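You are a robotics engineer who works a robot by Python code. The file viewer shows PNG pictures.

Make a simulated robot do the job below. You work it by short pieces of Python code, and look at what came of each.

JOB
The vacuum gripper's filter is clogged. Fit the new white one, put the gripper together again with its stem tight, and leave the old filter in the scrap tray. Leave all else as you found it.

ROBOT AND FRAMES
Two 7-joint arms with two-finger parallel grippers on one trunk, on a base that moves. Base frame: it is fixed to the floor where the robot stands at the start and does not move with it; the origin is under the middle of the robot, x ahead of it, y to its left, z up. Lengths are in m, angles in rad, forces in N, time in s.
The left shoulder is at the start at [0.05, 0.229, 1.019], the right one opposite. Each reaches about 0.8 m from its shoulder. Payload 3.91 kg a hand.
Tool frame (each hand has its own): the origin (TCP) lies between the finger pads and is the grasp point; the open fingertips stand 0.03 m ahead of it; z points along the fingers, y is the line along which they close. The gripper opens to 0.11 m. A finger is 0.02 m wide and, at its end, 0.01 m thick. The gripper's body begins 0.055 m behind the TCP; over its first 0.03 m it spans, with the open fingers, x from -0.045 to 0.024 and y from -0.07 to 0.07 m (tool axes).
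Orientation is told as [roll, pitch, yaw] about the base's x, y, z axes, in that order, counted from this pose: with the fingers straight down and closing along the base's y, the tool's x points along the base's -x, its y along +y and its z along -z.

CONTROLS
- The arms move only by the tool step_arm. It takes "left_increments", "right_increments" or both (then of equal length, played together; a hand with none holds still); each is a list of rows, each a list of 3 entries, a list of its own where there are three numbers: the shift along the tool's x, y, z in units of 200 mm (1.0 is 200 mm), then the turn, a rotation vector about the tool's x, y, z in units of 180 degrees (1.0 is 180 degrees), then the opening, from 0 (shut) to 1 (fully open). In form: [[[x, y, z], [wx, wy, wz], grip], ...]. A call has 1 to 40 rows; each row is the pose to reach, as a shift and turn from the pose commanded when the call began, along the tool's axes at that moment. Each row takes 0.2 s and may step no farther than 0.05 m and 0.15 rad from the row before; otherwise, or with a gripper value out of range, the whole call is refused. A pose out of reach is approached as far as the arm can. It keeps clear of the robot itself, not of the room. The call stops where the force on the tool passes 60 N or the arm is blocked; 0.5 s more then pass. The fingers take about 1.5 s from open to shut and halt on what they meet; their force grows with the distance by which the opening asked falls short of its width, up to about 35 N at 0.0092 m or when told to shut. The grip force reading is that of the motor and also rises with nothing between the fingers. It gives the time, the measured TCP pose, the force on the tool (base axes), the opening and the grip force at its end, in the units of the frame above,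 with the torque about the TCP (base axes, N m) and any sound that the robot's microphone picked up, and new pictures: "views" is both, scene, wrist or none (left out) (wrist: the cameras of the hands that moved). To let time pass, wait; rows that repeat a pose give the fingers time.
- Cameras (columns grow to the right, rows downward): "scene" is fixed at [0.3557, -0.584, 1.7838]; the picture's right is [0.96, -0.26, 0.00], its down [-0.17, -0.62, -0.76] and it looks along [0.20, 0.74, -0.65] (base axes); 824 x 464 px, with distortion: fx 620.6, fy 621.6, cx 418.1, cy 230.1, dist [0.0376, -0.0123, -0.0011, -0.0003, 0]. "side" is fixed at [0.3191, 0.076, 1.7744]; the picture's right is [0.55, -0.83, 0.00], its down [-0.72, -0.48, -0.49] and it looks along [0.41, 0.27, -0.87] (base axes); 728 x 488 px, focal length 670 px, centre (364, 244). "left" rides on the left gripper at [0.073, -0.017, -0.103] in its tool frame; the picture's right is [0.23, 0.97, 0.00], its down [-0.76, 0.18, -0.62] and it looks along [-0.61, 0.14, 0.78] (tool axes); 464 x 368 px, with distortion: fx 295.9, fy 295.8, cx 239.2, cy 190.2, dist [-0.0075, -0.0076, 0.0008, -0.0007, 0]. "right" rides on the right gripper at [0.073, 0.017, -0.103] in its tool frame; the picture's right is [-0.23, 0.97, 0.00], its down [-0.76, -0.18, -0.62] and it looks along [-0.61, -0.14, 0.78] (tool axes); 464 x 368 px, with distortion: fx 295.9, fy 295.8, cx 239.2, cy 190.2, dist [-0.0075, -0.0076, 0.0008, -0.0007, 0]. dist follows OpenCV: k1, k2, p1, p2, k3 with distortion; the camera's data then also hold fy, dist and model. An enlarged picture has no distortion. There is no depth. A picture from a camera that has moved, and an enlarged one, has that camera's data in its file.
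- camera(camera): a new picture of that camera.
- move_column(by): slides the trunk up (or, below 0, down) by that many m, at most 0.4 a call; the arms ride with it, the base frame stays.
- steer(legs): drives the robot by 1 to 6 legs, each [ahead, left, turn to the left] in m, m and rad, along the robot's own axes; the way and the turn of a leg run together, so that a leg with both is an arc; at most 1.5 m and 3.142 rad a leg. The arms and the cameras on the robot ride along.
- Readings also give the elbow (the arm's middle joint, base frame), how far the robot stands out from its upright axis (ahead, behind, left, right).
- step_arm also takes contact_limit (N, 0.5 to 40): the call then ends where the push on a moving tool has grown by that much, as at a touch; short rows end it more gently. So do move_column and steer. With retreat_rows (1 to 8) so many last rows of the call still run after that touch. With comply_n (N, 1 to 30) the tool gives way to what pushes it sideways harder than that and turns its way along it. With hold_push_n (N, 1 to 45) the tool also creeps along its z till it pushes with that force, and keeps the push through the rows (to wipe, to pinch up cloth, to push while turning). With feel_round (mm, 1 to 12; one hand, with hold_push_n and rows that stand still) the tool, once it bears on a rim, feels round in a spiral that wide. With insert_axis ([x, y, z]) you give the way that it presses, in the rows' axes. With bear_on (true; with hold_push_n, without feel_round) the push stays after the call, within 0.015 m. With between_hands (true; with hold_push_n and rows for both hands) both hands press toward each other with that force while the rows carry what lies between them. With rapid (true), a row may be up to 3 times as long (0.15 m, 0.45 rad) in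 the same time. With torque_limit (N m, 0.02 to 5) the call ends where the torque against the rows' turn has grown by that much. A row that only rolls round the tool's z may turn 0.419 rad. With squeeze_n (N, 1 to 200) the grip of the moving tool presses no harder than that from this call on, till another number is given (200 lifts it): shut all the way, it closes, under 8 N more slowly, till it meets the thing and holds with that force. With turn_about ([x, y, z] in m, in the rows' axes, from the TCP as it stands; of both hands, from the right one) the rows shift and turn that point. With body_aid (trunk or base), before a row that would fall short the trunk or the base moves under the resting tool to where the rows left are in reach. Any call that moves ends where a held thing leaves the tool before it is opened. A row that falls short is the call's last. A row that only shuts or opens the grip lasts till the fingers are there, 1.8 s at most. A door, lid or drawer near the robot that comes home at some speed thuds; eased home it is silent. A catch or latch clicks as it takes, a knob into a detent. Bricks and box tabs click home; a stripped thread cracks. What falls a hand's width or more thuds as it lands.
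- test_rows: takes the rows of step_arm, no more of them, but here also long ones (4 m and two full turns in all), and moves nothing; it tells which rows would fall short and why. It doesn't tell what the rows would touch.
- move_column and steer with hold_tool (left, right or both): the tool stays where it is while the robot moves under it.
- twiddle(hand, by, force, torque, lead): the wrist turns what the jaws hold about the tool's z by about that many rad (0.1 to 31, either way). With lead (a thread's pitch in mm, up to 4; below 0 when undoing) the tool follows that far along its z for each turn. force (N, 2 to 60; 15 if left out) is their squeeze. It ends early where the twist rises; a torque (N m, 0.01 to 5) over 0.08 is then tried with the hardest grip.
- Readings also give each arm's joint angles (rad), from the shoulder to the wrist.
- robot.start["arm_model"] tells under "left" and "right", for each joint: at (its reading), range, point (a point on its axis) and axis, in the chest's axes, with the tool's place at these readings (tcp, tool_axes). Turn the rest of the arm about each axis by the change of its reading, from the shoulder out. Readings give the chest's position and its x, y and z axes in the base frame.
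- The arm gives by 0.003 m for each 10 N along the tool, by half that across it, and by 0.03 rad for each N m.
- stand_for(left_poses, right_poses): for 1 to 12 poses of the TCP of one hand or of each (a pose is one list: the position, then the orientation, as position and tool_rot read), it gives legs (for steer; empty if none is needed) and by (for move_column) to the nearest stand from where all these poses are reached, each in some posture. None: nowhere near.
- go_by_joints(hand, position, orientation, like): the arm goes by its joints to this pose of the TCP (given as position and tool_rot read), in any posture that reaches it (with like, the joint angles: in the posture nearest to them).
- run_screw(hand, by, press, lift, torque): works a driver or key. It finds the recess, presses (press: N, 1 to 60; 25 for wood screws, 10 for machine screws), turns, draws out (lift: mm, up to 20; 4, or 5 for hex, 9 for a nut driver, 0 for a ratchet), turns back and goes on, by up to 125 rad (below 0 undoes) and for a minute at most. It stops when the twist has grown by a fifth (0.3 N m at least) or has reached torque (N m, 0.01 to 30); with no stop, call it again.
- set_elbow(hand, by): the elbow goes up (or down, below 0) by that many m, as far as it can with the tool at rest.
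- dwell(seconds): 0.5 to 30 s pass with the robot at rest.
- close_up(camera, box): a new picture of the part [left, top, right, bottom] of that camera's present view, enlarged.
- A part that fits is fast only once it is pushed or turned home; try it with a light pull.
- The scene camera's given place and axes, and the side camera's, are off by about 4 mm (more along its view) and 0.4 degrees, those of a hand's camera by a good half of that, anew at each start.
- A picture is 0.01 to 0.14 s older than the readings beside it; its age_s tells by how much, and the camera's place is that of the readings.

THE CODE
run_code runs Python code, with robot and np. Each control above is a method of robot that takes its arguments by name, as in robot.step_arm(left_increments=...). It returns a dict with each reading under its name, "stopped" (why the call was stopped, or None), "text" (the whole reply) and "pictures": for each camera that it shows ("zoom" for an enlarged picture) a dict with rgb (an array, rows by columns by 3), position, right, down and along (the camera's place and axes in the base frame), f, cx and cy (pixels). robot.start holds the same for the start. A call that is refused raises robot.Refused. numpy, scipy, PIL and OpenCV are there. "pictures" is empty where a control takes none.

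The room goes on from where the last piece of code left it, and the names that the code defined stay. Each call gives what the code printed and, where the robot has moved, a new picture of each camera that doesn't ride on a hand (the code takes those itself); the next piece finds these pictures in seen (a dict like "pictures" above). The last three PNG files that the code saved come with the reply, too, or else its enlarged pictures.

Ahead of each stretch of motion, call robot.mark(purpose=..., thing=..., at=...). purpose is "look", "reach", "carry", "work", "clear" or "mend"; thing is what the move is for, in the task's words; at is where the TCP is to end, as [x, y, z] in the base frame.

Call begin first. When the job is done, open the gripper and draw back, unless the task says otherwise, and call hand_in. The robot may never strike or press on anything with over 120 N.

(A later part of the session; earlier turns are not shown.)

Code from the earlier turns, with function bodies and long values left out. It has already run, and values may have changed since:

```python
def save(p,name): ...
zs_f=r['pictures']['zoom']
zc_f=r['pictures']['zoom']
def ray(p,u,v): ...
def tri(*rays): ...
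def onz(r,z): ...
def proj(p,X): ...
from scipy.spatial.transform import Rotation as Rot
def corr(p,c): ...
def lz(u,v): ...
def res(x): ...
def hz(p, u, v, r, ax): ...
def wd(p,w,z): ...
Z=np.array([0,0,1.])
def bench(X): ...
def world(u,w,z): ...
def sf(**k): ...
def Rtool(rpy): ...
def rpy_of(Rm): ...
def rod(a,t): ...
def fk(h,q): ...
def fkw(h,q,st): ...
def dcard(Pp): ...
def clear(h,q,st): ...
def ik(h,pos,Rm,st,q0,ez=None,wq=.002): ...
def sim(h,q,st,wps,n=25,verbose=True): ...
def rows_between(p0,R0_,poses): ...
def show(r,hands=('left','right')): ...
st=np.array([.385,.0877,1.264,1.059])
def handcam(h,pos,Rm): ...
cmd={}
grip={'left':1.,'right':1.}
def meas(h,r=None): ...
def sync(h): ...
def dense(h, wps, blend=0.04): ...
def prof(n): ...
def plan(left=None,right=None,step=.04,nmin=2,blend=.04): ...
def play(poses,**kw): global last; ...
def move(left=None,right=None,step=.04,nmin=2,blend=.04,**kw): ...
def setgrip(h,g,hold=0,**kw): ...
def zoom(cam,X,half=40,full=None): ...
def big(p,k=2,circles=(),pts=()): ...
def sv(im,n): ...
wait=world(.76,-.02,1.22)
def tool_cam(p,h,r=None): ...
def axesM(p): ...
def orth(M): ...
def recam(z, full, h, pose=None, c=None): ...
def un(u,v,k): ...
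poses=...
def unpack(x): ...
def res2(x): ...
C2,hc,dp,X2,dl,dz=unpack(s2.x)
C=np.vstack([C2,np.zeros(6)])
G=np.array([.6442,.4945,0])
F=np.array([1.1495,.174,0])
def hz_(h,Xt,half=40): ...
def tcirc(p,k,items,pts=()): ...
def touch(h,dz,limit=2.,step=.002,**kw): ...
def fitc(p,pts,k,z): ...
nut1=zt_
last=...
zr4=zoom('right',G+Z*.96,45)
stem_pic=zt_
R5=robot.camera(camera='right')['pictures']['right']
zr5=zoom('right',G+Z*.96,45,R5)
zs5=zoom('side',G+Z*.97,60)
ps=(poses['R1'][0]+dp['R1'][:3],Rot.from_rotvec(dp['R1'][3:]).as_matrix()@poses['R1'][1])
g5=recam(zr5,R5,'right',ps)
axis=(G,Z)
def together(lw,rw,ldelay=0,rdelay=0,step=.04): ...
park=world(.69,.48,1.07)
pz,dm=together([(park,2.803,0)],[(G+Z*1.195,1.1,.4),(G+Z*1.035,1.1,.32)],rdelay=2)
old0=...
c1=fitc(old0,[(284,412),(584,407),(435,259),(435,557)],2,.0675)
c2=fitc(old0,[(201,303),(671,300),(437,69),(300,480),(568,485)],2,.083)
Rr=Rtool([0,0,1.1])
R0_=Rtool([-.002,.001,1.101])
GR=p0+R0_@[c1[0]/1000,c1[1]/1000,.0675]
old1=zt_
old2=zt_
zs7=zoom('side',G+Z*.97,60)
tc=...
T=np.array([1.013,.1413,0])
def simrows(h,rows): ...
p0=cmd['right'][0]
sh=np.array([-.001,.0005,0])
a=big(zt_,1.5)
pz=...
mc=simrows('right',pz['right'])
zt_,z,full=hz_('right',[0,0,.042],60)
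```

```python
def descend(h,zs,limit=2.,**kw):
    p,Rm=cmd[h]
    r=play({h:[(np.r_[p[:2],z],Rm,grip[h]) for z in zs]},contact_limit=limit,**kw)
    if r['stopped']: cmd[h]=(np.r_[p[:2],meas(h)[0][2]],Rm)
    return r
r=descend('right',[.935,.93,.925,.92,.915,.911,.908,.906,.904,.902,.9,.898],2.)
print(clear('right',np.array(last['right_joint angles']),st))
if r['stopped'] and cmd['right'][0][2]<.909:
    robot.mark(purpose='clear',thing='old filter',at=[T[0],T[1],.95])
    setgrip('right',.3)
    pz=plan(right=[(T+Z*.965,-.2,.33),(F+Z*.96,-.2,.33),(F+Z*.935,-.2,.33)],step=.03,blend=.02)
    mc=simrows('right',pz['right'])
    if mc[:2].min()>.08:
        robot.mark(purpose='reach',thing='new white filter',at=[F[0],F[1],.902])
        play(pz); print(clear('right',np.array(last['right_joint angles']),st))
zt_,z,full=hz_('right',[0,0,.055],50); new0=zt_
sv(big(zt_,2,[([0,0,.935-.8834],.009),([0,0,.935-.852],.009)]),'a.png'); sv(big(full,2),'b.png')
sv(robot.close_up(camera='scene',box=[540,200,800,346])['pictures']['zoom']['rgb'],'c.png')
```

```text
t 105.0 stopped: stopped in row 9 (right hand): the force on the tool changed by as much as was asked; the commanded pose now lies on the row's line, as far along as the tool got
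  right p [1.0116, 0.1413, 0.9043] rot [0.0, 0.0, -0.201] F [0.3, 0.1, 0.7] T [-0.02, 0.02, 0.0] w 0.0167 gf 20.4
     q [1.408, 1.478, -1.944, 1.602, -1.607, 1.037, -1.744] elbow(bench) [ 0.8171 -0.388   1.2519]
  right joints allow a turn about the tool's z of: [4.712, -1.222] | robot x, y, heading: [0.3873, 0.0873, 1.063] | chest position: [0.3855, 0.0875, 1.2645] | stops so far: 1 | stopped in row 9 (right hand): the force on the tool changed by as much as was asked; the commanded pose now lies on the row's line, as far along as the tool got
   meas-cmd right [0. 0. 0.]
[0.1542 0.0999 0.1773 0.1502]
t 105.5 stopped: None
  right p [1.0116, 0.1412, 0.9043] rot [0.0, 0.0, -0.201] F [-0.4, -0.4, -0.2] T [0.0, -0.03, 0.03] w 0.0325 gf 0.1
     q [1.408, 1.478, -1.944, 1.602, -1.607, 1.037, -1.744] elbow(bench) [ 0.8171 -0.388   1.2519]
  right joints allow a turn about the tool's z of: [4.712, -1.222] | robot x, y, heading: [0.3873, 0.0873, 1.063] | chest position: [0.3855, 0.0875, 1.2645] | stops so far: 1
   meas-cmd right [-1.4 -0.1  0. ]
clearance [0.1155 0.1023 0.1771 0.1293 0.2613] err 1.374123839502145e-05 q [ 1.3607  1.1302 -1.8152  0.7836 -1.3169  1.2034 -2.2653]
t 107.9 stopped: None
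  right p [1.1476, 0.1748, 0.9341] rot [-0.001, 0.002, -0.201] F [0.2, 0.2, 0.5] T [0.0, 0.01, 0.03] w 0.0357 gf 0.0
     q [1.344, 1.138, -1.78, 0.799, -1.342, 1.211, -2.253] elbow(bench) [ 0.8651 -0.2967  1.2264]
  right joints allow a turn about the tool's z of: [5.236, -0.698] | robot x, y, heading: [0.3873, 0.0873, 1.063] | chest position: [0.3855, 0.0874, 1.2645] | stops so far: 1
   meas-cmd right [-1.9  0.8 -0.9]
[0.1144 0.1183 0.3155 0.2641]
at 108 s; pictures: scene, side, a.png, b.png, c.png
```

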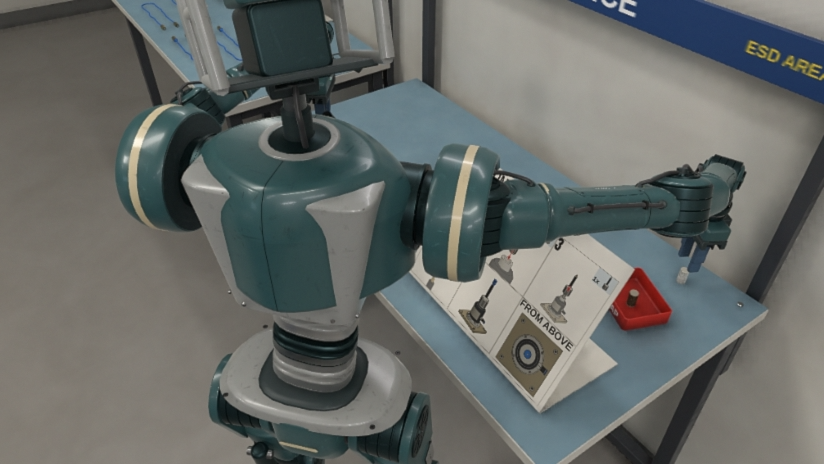

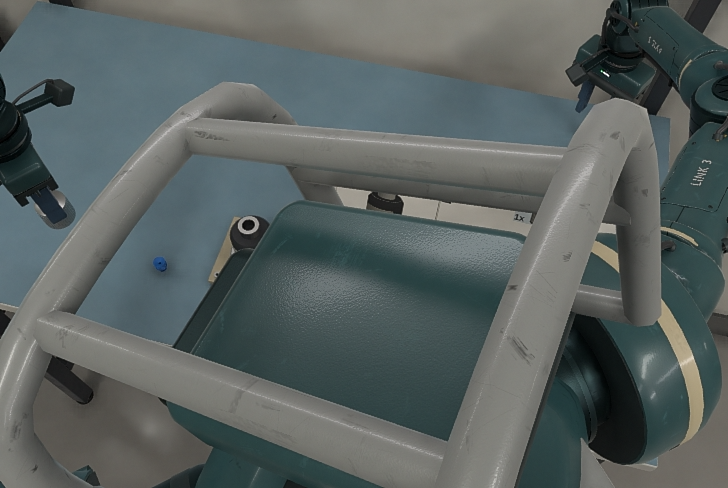

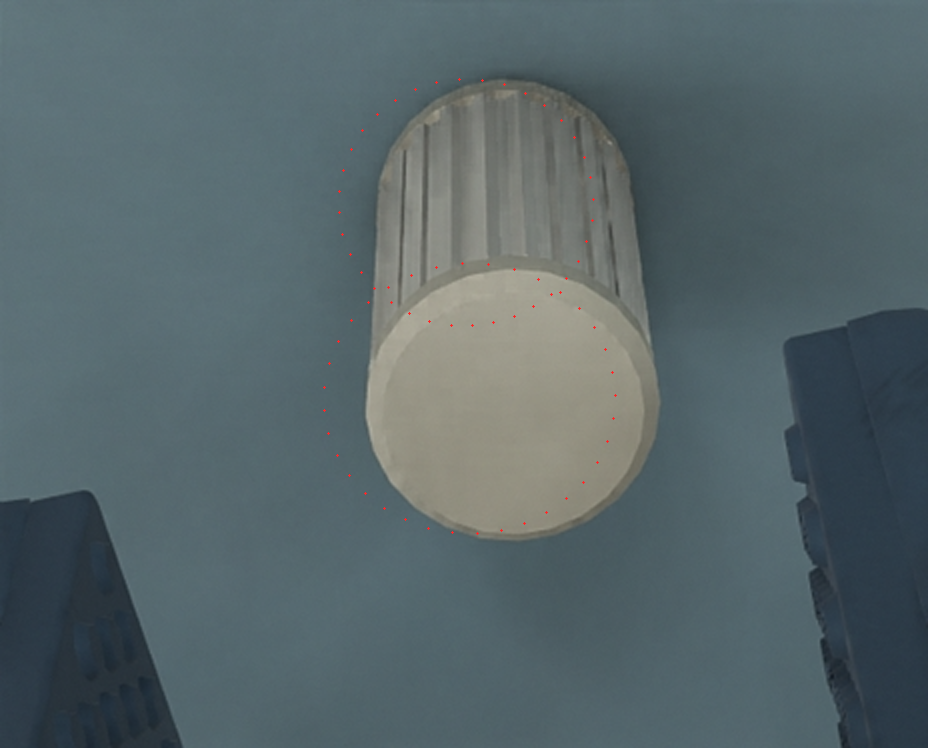

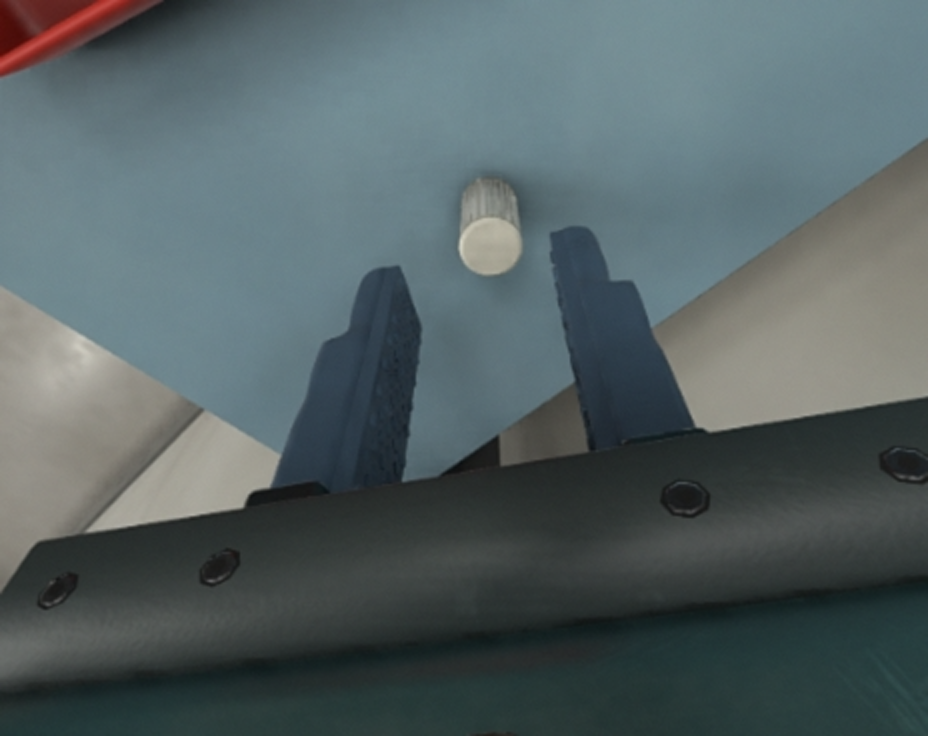

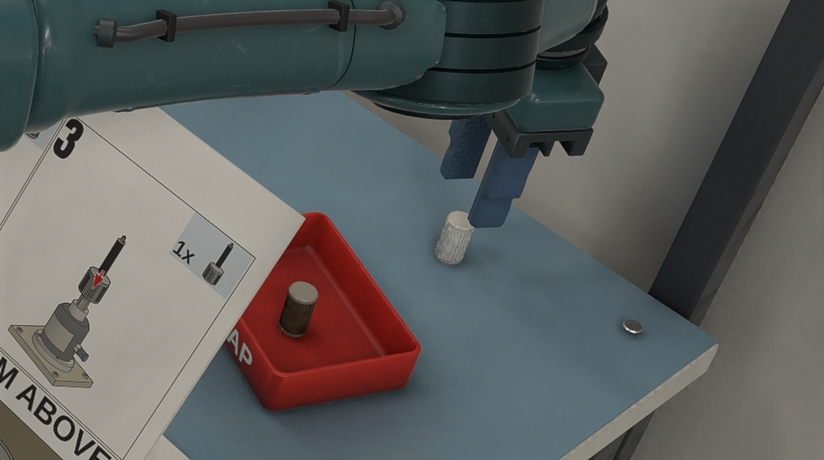

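```python
c1=fitc(new0,[(366,408),(660,402),(512,256),(512,541)],2,.0525); print(c1)
p0,Rf=cmd['right']
FR=p0+Rf@[c1[0]/1000,c1[1]/1000,0]; FR[2]=0
move(right=[(FR+Z*.902,Rf,.28)],nmin=4)
print(clear('right',np.array(last['right_joint angles']),st))
zt_,z,full=hz_('right',[0,0,.042],60); a=big(zt_,1.5,[([0,0,.0185],.009)])
setgrip('right',0,squeeze_n=20)
zt_,z,full=hz_('right',[0,0,.042],60); new1=zt_
sv(np.hstack([a,big(zt_,1.5,[([0,0,.0185],.009)])]),'a.png')
```

```text
[-1.0983  2.5301  9.3547]
t 109.3 stopped: None
  right p [1.1487, 0.1772, 0.9027] rot [-0.001, 0.002, -0.2] F [-0.2, 0.0, 0.2] T [0.0, -0.02, 0.0] w 0.0299 gf 0.1
     q [1.25, 1.065, -1.763, 0.681, -1.29, 1.159, -2.311] elbow(bench) [ 0.8719 -0.2762  1.211 ]
  right joints allow a turn about the tool's z of: [5.411, -0.698] | robot x, y, heading: [0.3873, 0.0873, 1.063] | chest position: [0.3856, 0.0875, 1.2645] | stops so far: 1
   meas-cmd right [-2.3791  0.9386  0.7   ]
[0.0979 0.1022 0.3186 0.2769]
t 110.7 stopped: None
  right p [1.1488, 0.1773, 0.9028] rot [-0.001, 0.002, -0.2] F [0.2, 0.5, 0.7] T [0.01, -0.01, 0.01] w 0.0164 gf 20.8
     q [1.251, 1.065, -1.763, 0.681, -1.29, 1.159, -2.311] elbow(bench) [ 0.8719 -0.2762  1.211 ]
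  right joints allow a turn about the tool's z of: [5.411, -0.698] | robot x, y, heading: [0.3873, 0.0873, 1.063] | chest position: [0.3855, 0.0875, 1.2645] | stops so far: 1
   meas-cmd right [-2.2791  1.0386  0.8   ]
at 111 s; pictures: scene, side, a.png
```

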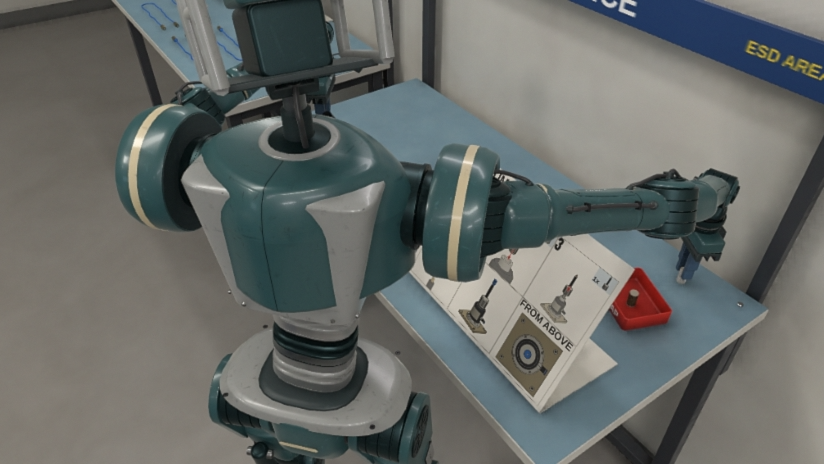

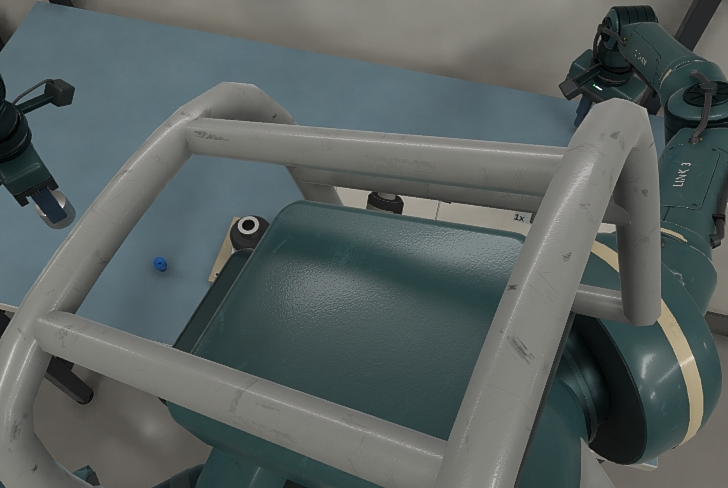

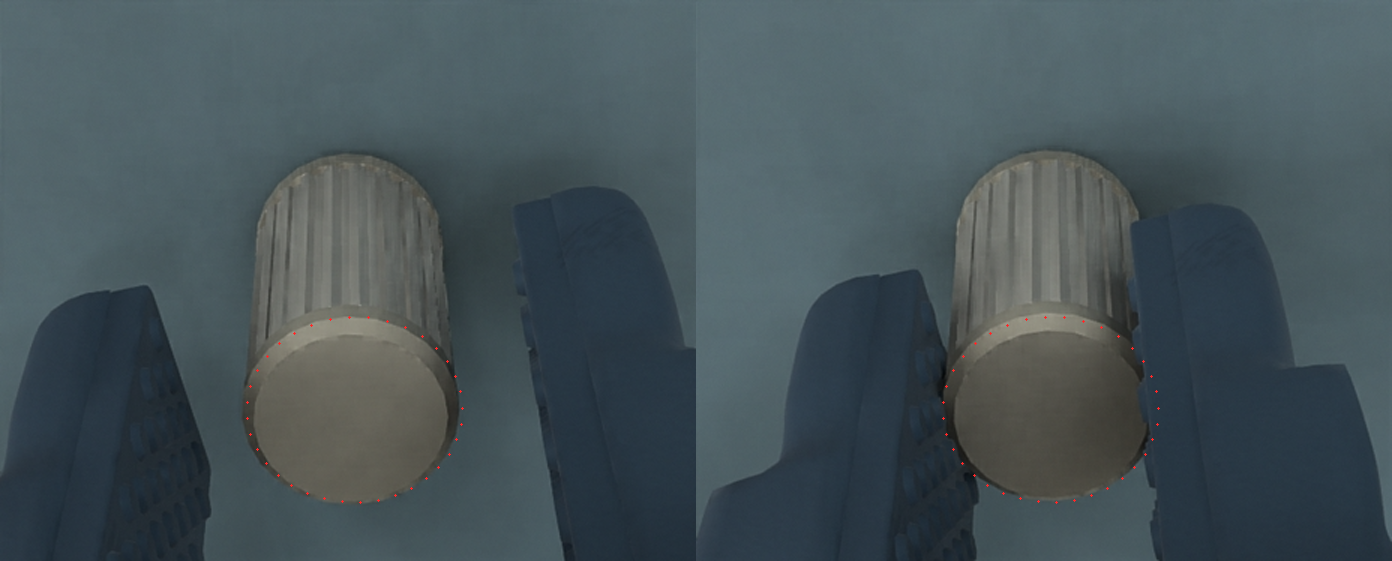

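```python
GR2=GR+[-.0012,0,0]
pz=plan(right=[(FR+Z*.98,-.2,0),(world(1.03,-.14,1.16),0,0),(world(.92,-.0,1.21),.4,0),(world(.815,.17,1.215),.9,0),(GR2+Z*1.17,1.1,0),(GR2+Z*1.011,1.1,0)])
mc=simrows('right',pz['right']); print(len(pz['right']))
if mc[4]>.035 and mc[:2].min()>.08:
    robot.mark(purpose='carry',thing='new white filter',at=[GR2[0],GR2[1],.987])
    play(pz); print(clear('right',np.array(last['right_joint angles']),st))
zt_,z,full=hz_('right',[0,0,.046],42); new2=zt_
sv(big(zt_,2,[([0,0,.05],.009),([0,0,.059],.015)]),'a.png')
zs8=zoom('side',G+Z*.97,60); sv(zs8['rgb'],'b.png')
```

```text
clearance [0.101  0.1053 0.0666 0.1385 0.047 ] err 7.4662260281396695e-06 q [ 1.5245  0.2799 -1.7072  1.4622 -1.5993  1.4178 -1.9951]
30
t 117.1 stopped: None
  right p [0.6439, 0.4952, 1.0118] rot [0.001, -0.001, 1.103] F [0.1, 0.7, -0.1] T [-0.02, -0.04, 0.0] w 0.0164 gf 20.6
     q [1.562, 0.274, -1.752, 1.466, -1.559, 1.386, -1.993] elbow(bench) [ 0.8519 -0.0341  1.2585]
  right joints allow a turn about the tool's z of: [5.061, -0.873] | robot x, y, heading: [0.3873, 0.0873, 1.063] | chest position: [0.3856, 0.0875, 1.2644] | stops so far: 1
   meas-cmd right [-1.844   0.8017  0.8   ]
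[0.1404 0.1119 0.1197 0.1404]
at 117 s; pictures: scene, side, a.png, b.png
```

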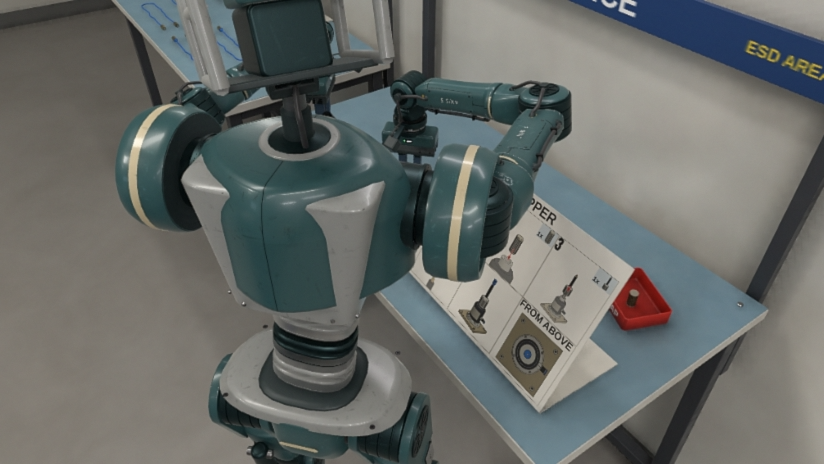

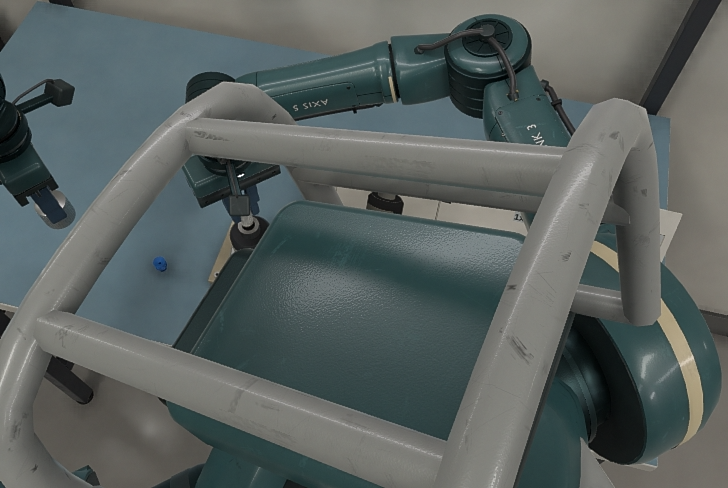

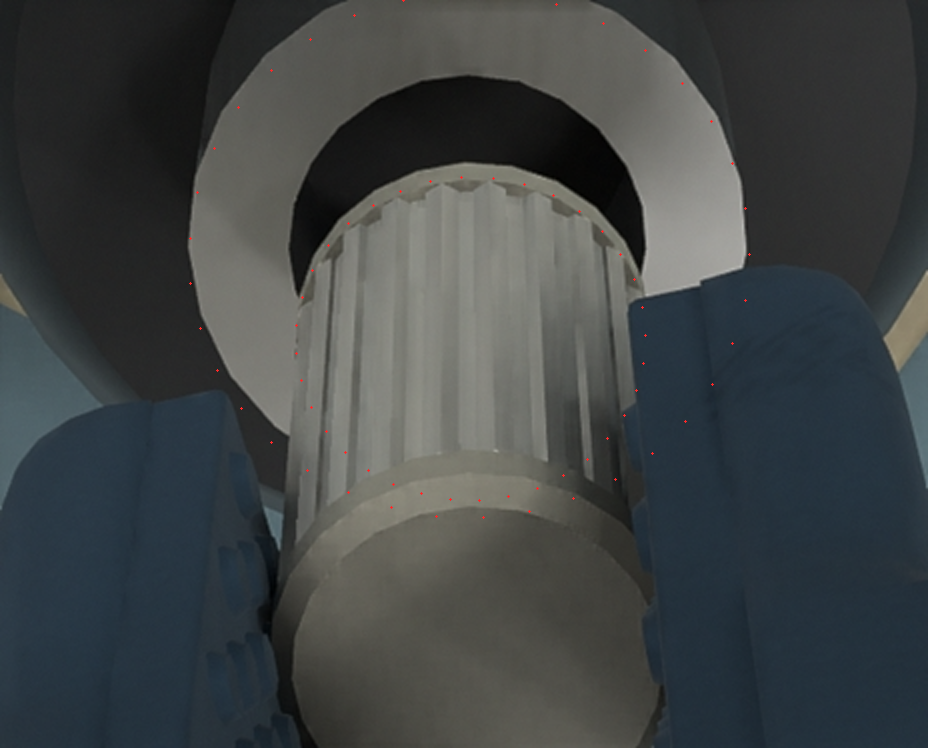

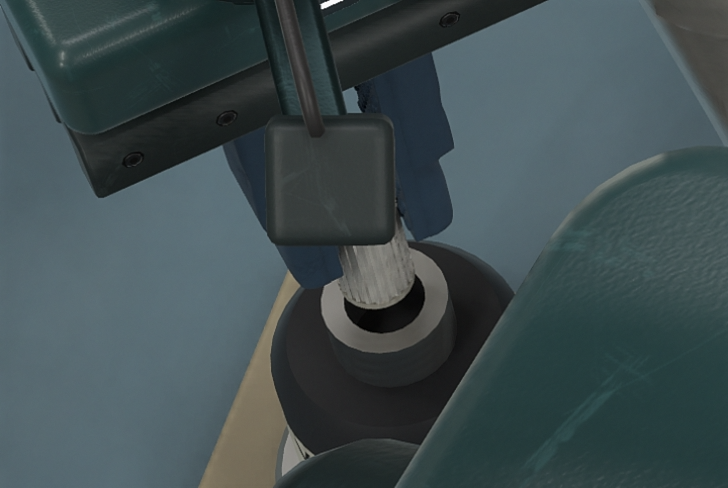

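```python
print(fitc(new2,[(290,245),(647,240),(467,75)],2,.0597),fitc(new2,[(298,302),(643,288),(470,162)],2,.0495))
robot.mark(purpose='work',thing='new white filter',at=[GR2[0],GR2[1],.987])
r=descend('right',[1.007,1.004,1.002,1.0,.998,.995,.992,.989,.987,.985,.9835],6.)
zt_,z,full=hz_('right',[0,0,.028],50); new3=zt_
sv(np.hstack([big(old2,1.5),big(zt_,1.5)]),'a.png')
zs8=zoom('side',G+Z*.97,60); sv(np.hstack([zs7['rgb'],zs8['rgb']]),'b.png')
```

```text
[0.8166 0.1618 9.5652] [0.9781 0.2846 8.9702]
t 119.5 stopped: None
  right p [0.6447, 0.4939, 0.9884] rot [0.003, -0.001, 1.101] F [0.2, 0.5, 1.5] T [0.02, 0.0, 0.0] w 0.0164 gf 20.8
     q [1.518, 0.267, -1.777, 1.445, -1.593, 1.346, -1.998] elbow(bench) [ 0.8507 -0.033   1.2446]
  right joints allow a turn about the tool's z of: [4.887, -0.873] | robot x, y, heading: [0.3873, 0.0873, 1.063] | chest position: [0.3855, 0.0874, 1.2644] | stops so far: 1
   meas-cmd right [-1.044  -0.4983  4.9   ]
at 120 s; pictures: scene, side, a.png, b.png
```

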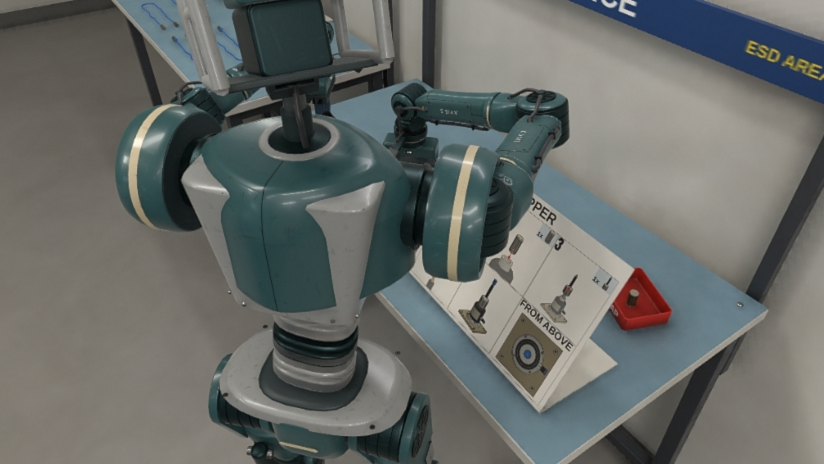

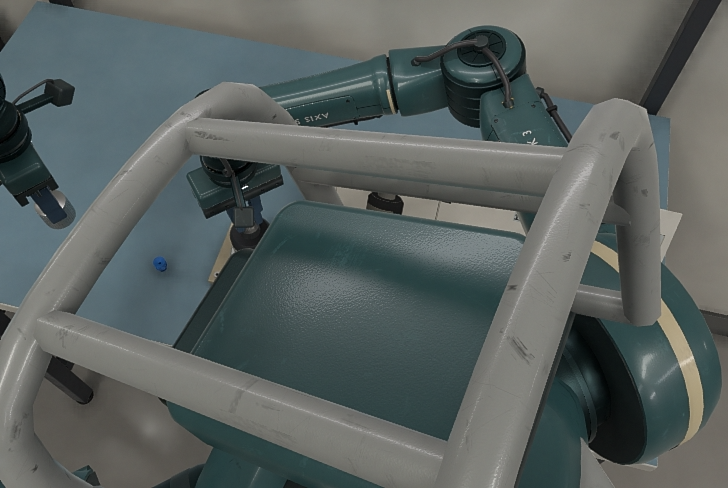

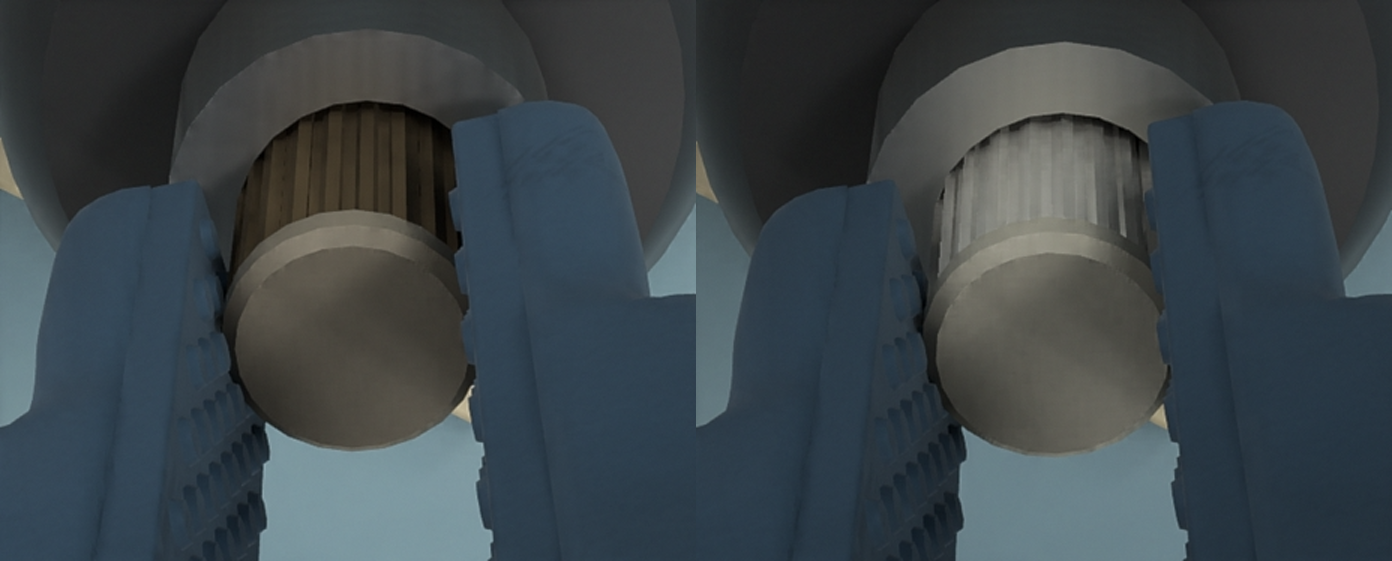

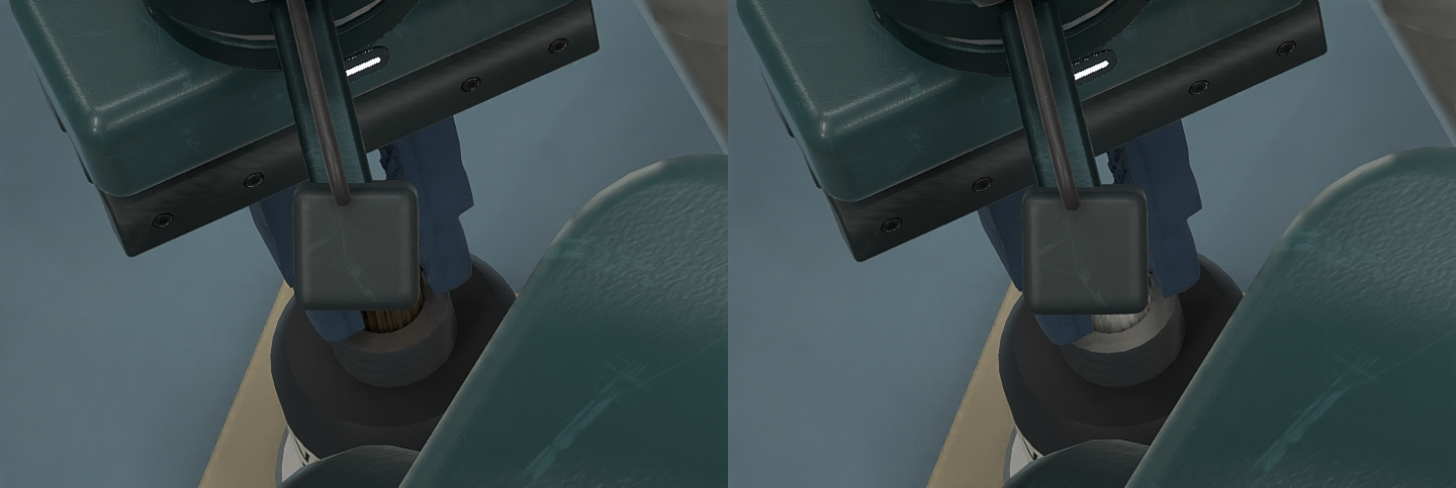

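```python
r=descend('right',[.9825,.9815,.9805,.9795],6.)
robot.mark(purpose='clear',thing='new white filter',at=list(map(float,wait)))
setgrip('right',.29,squeeze_n=200)
zt_,z,full=hz_('right',[0,0,.028],50)
sv(np.hstack([big(old1,1.5),big(zt_,1.5)]),'a.png')
Rl=Rtool([.003,0,2.803])
ls=np.array([.6435,.4953,0])
pz,dm=together([(ls+Z*1.07,Rl,0),(ls+Z*1.04,Rl,0)],[(GR2+Z*1.195,1.1,.5),(wait,1.65,1.)],ldelay=6)
mc=simrows('right',pz['right'])
if dm>.16:
    robot.mark(purpose='carry',thing='stem',at=[ls[0],ls[1],1.004])
    play(pz)
R9=robot.camera(camera='right')['pictures']['right']; zr9=zoom('right',G+Z*.96,45,R9)
zt_,z,full=hz_('left',[0,0,.06],70); stem1=zt_
sv(np.hstack([big(zr9,1.5),big(zt_,1.5,[([0.0025,0,.088],.015),([0.0025,0,.059],.02)])]),'b.png')
zs9=zoom('side',G+Z*.97,60); sv(np.hstack([zs5['rgb'],zs9['rgb']]),'c.png')
```

```text
t 121.0 stopped: stopped in row 4 (right hand): the force on the tool changed by as much as was asked; the commanded pose now lies on the row's line, as far along as the tool got
  right p [0.6445, 0.4939, 0.9884] rot [0.002, -0.002, 1.103] F [-0.7, -0.4, 0.3] T [0.0, -0.02, 0.01] w 0.0164 gf 20.7
     q [1.518, 0.265, -1.775, 1.443, -1.593, 1.346, -1.998] elbow(bench) [ 0.8507 -0.033   1.2446]
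  right joints allow a turn about the tool's z of: [5.061, -0.873] | robot x, y, heading: [0.3873, 0.0873, 1.063] | chest position: [0.3855, 0.0873, 1.2643] | stops so far: 1 | stopped in row 4 (right hand): the force on the tool changed by as much as was asked; the commanded pose now lies on the row's line, as far along as the tool got
   meas-cmd right [0. 0. 0.]
t 121.6 stopped: None
  right p [0.6445, 0.494, 0.9883] rot [0.003, 0.0, 1.1] F [-0.3, -0.2, -0.1] T [-0.01, 0.01, 0.0] w 0.0317 gf 0.1
     q [1.518, 0.265, -1.775, 1.443, -1.593, 1.346, -1.998] elbow(bench) [ 0.8507 -0.033   1.2446]
  right joints allow a turn about the tool's z of: [5.061, -0.873] | robot x, y, heading: [0.3873, 0.0873, 1.063] | chest position: [0.3855, 0.0875, 1.2644] | stops so far: 1
   meas-cmd right [-1.244  -0.3983 -0.1   ]
15 min hand gap [0.19 0.19 0.19 0.19 0.19 0.19 0.2  0.2  0.21 0.22 0.22 0.23 0.24 0.24
 0.25]
clearance [0.1331 0.1003 0.0896 0.1333 0.0778] err 4.227411004976199e-06 q [ 1.9282  1.0918 -1.3679  2.3066 -1.086   1.8308 -2.4358]
t 125.2 stopped: None
  left p [0.643, 0.4955, 1.0397] rot [-0.003, 0.001, 2.802] F [0.4, 0.0, -1.1] T [0.01, -0.01, 0.0] w 0.0392 gf 34.4
     q [1.201, 0.065, -1.155, 1.342, 1.105, -1.838, 2.878] elbow(bench) [0.4985 0.3552 1.1583]
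  right p [0.724, 0.2351, 1.2192] rot [0.0, -0.001, 1.654] F [-0.5, -0.1, 0.4] T [-0.02, 0.01, -0.03] w 0.1085 gf 0.0
     q [1.92, 1.093, -1.363, 2.311, -1.091, 1.826, -2.436] elbow(bench) [ 0.8675 -0.2882  1.3244]
  left joints allow a turn about the tool's z of: [5.934, -0.175] | right joints allow a turn about the tool's z of: [5.585, -0.524] | robot x, y, heading: [0.3873, 0.0873, 1.063] | chest position: [0.3856, 0.0875, 1.2641] | stops so far: 1
   meas-cmd left [-0.5  0.2 -0.3]
   meas-cmd right [ 0.7526  0.7645 -0.8   ]
at 125 s; pictures: scene, side, a.png, b.png, c.png
```

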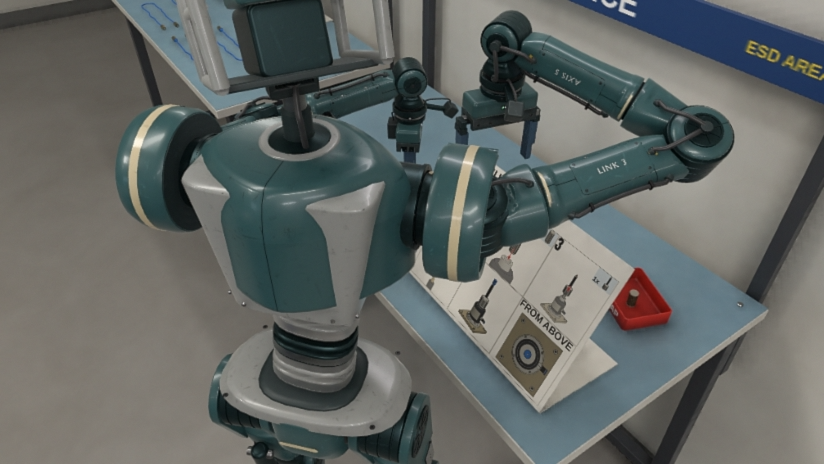

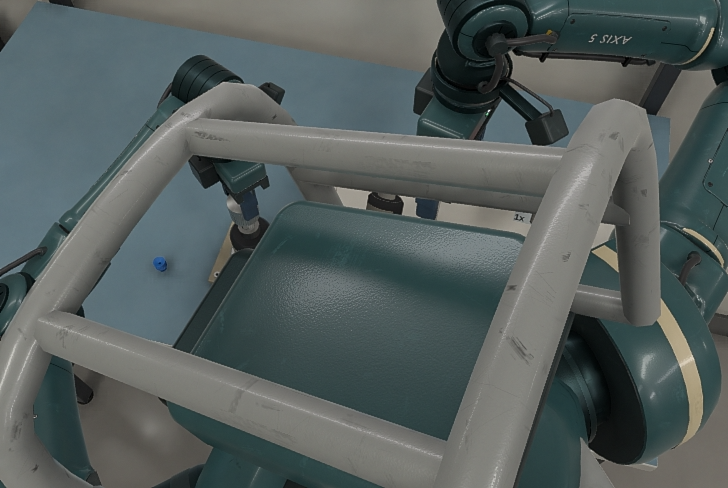

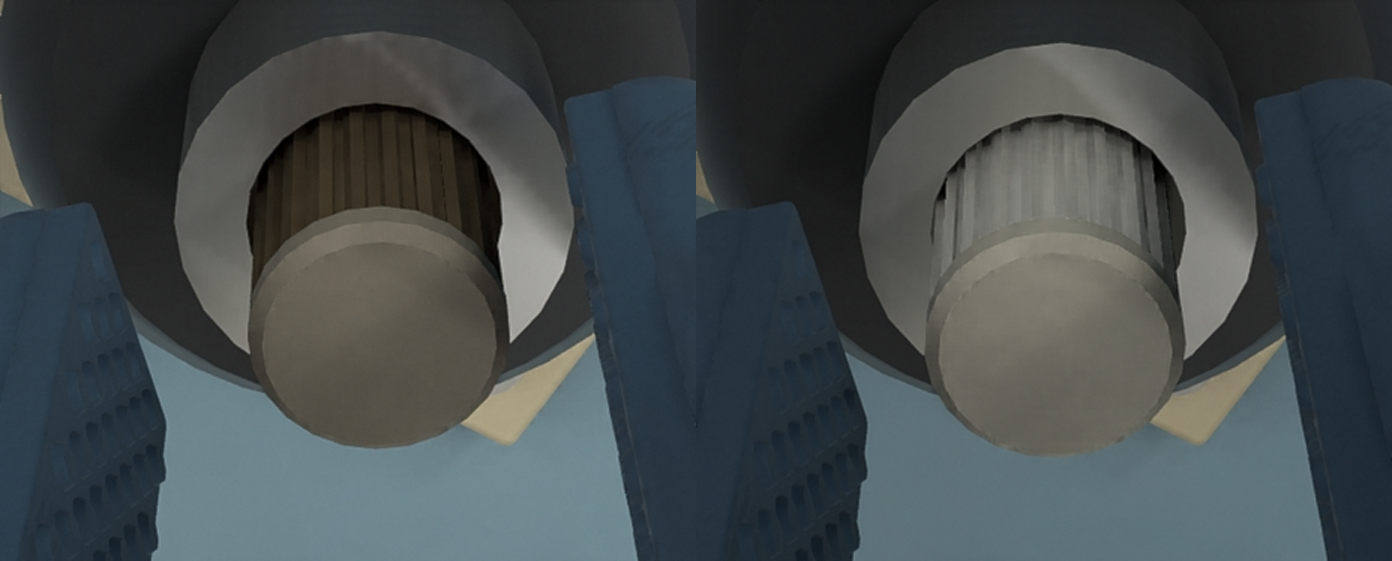

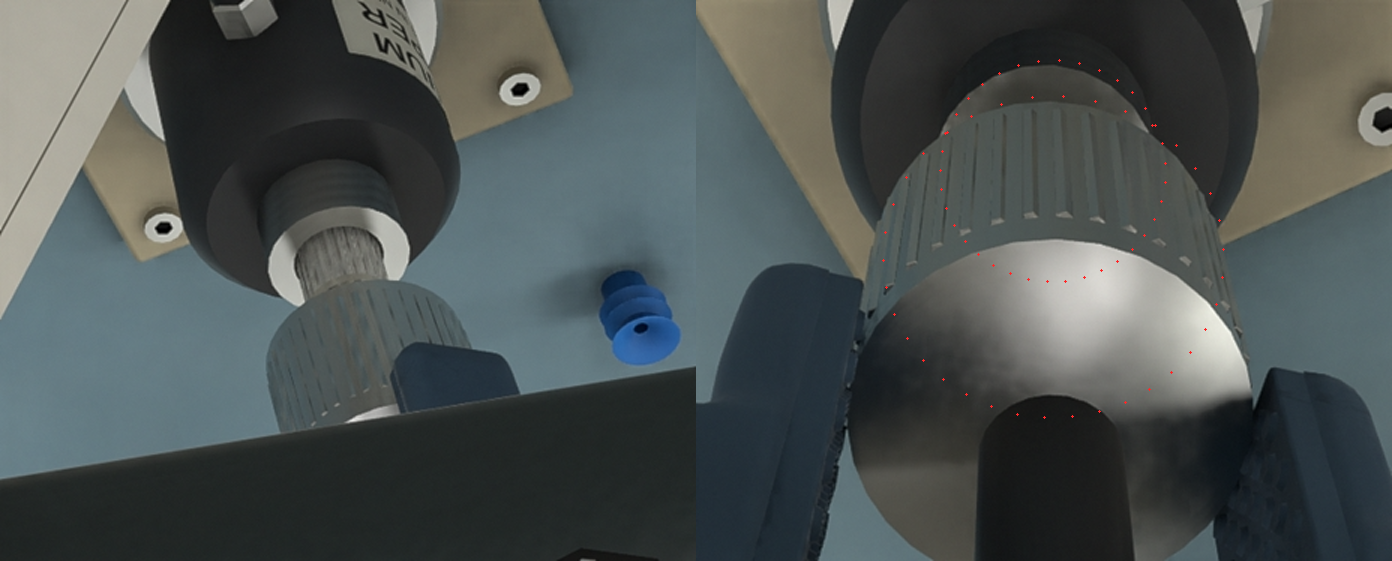

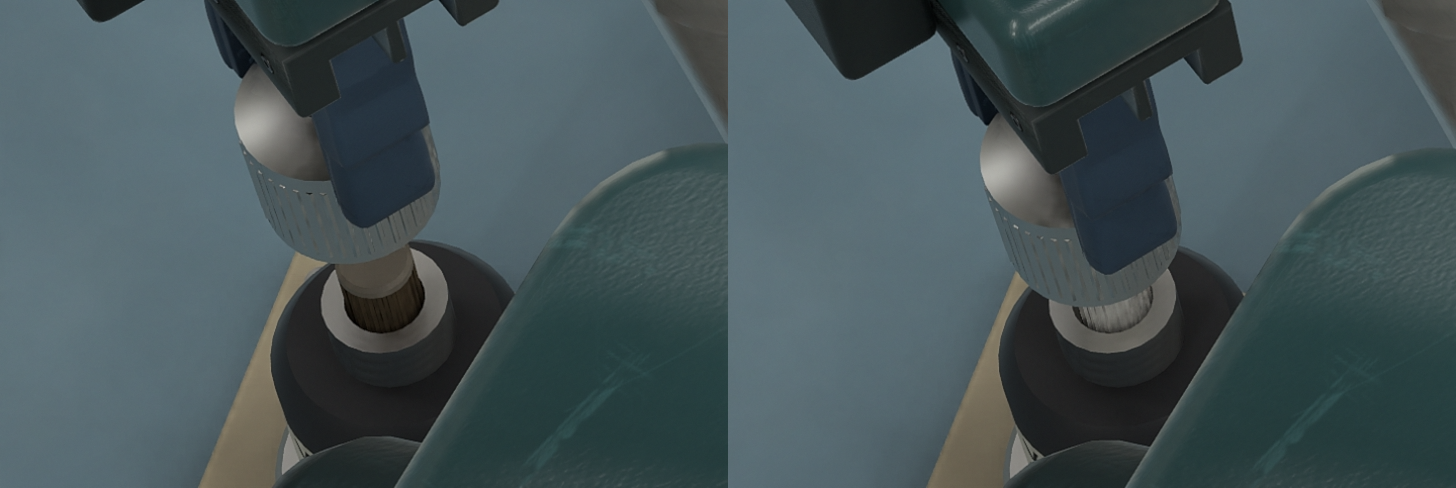

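```python
print('neck',fitc(stem1,[(941-696,138),(1049-696,65),(1148-696,130)],1.5,.0877),'nut',fitc(stem1,[(930-696,146),(1048-696,101),(1170-696,150)],1.5,.0585))
print('side nut bottom',fitc(corr(zs9,C[1]),[(1010-728,270),(1090-728,306),(1170-728,262)],1,.981))
r=descend('left',[1.035,1.03,1.025,1.02,1.016,1.013,1.011,1.009,1.007,1.005,1.003,1.001,.999,.997],5.)
Ra=robot.camera(camera='right')['pictures']['right']; zra=zoom('right',G+Z*.96,45,Ra)
zt_,z,full=hz_('left',[0,0,.025],70)
sv(np.hstack([big(zr4,1.5),big(zra,1.5)]),'a.png'); sv(np.hstack([big(stem_pic,1.5),big(zt_,1.5)]),'b.png')
```

```text
neck [ 1.976  -0.7534 14.8436] nut [ 2.0601 -0.5624 19.9075]
side nut bottom [645.1724 496.0516  21.0015]
t 128.4 stopped: stopped in row 14 (left hand): the force on the tool changed by as much as was asked; the commanded pose now lies on the row's line, as far along as the tool got
  left p [0.645, 0.4966, 1.0022] rot [-0.001, 0.003, 2.802] F [3.3, -0.3, -0.7] T [-0.07, -0.04, 0.01] w 0.0391 gf 34.6
     q [1.141, 0.07, -1.183, 1.319, 1.058, -1.773, 2.854] elbow(bench) [0.4923 0.3515 1.1424]
  left joints allow a turn about the tool's z of: [5.934, -0.175] | robot x, y, heading: [0.3874, 0.0873, 1.063] | chest position: [0.3859, 0.0873, 1.2641] | stops so far: 1 | stopped in row 14 (left hand): the force on the tool changed by as much as was asked; the commanded pose now lies on the row's line, as far along as the tool got
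   meas-cmd left [0. 0. 0.]
at 128 s; pictures: scene, side, a.png, b.png
```

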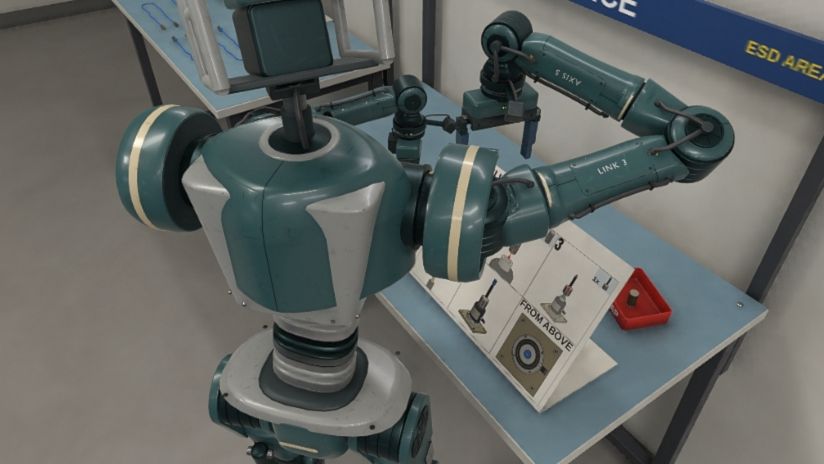

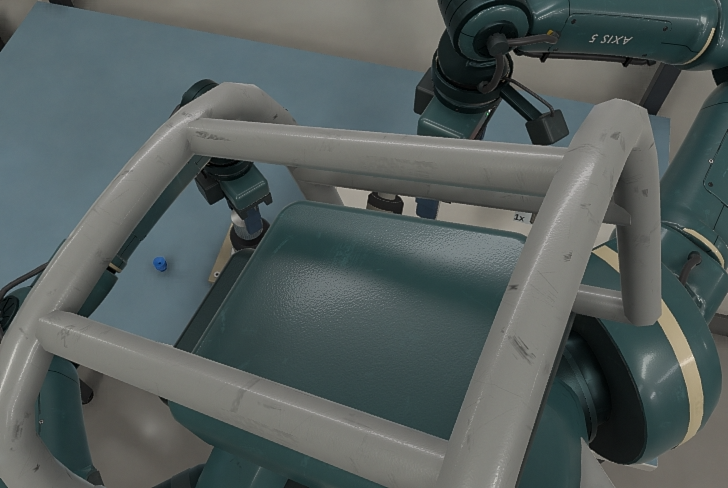

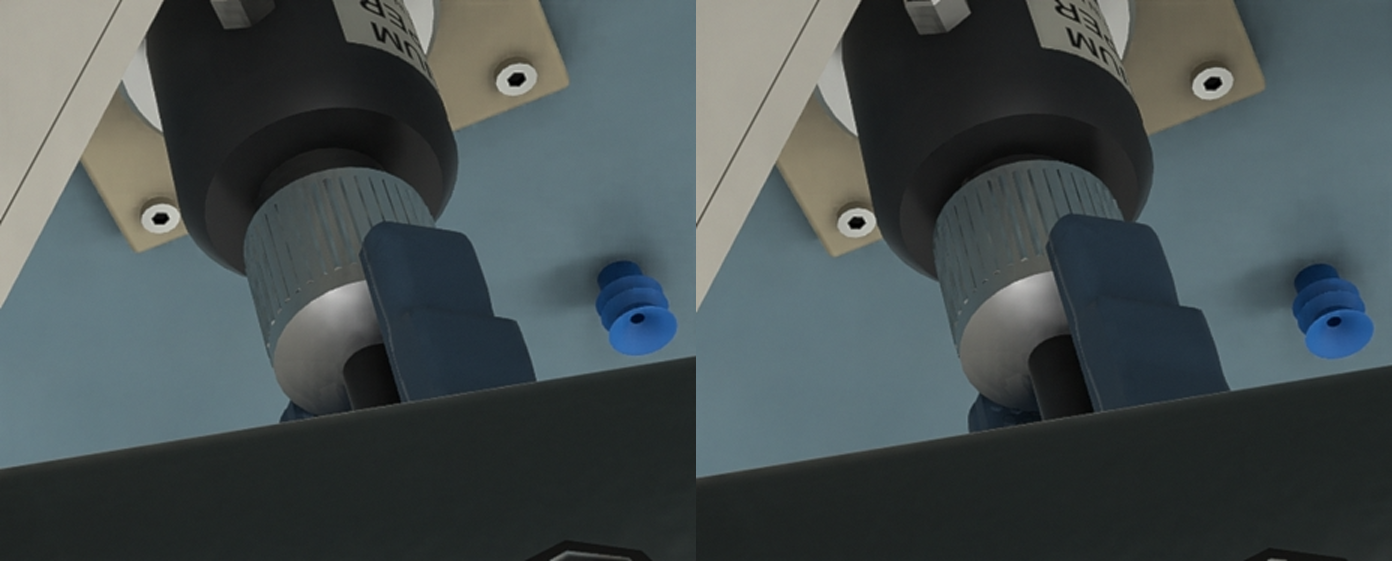

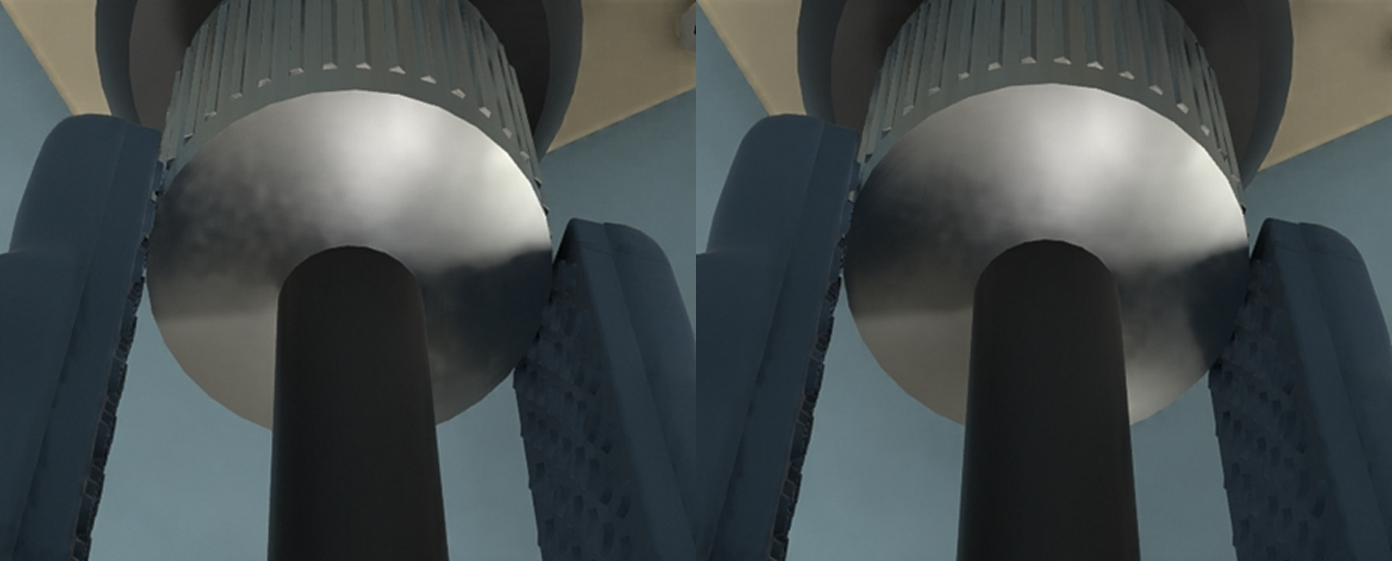

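```python
p0,R0_=cmd['left']; off=np.array([.003,-.0005,0]); cpt=p0+R0_@off
robot.mark(purpose='work',thing='stem',at=[G[0],G[1],.998])
def strokerows(n): return [(cpt-(R0_@rod(Z,a*2.46))@off,R0_@rod(Z,a*2.46),0) for a in prof(n)]
try: rows=strokerows(10); r=play({'left':rows},hold_push_n=4,torque_limit=.3)
except robot.Refused as e:
    print('refused',e); rows=strokerows(22); r=play({'left':rows},hold_push_n=4,torque_limit=.3)
if not r['stopped']: cmd['left']=(np.r_[rows[-1][0][:2],meas('left')[0][2]],rows[-1][1])
zrb=zoom('right',G+Z*.96,45,Ra)
zt_,z,full=hz_('left',[0,0,.025],70)
sv(np.hstack([big(zra,1.5),big(zrb,1.5)]),'a.png'); sv(np.hstack([big(nut1,1.5),big(zt_,1.5,[([0,0,.022],.02)])]),'b.png')
```

```text
t 130.8 stopped: None
  left p [0.6463, 0.4957, 1.0021] rot [-0.003, 0.009, 0.347] F [-6.0, -4.7, 2.7] T [0.1, 0.18, 0.05] w 0.0391 gf 34.5
     q [1.271, 0.091, -1.37, 1.288, 1.241, -1.655, 0.443] elbow(bench) [0.4974 0.3596 1.1765]
  left joints allow a turn about the tool's z of: [3.491, -2.793] | robot x, y, heading: [0.3873, 0.0873, 1.063] | chest position: [0.3844, 0.0863, 1.2639] | stops so far: 1
   meas-cmd left [0. 0. 0.]
at 131 s; pictures: scene, side, a.png, b.png
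```

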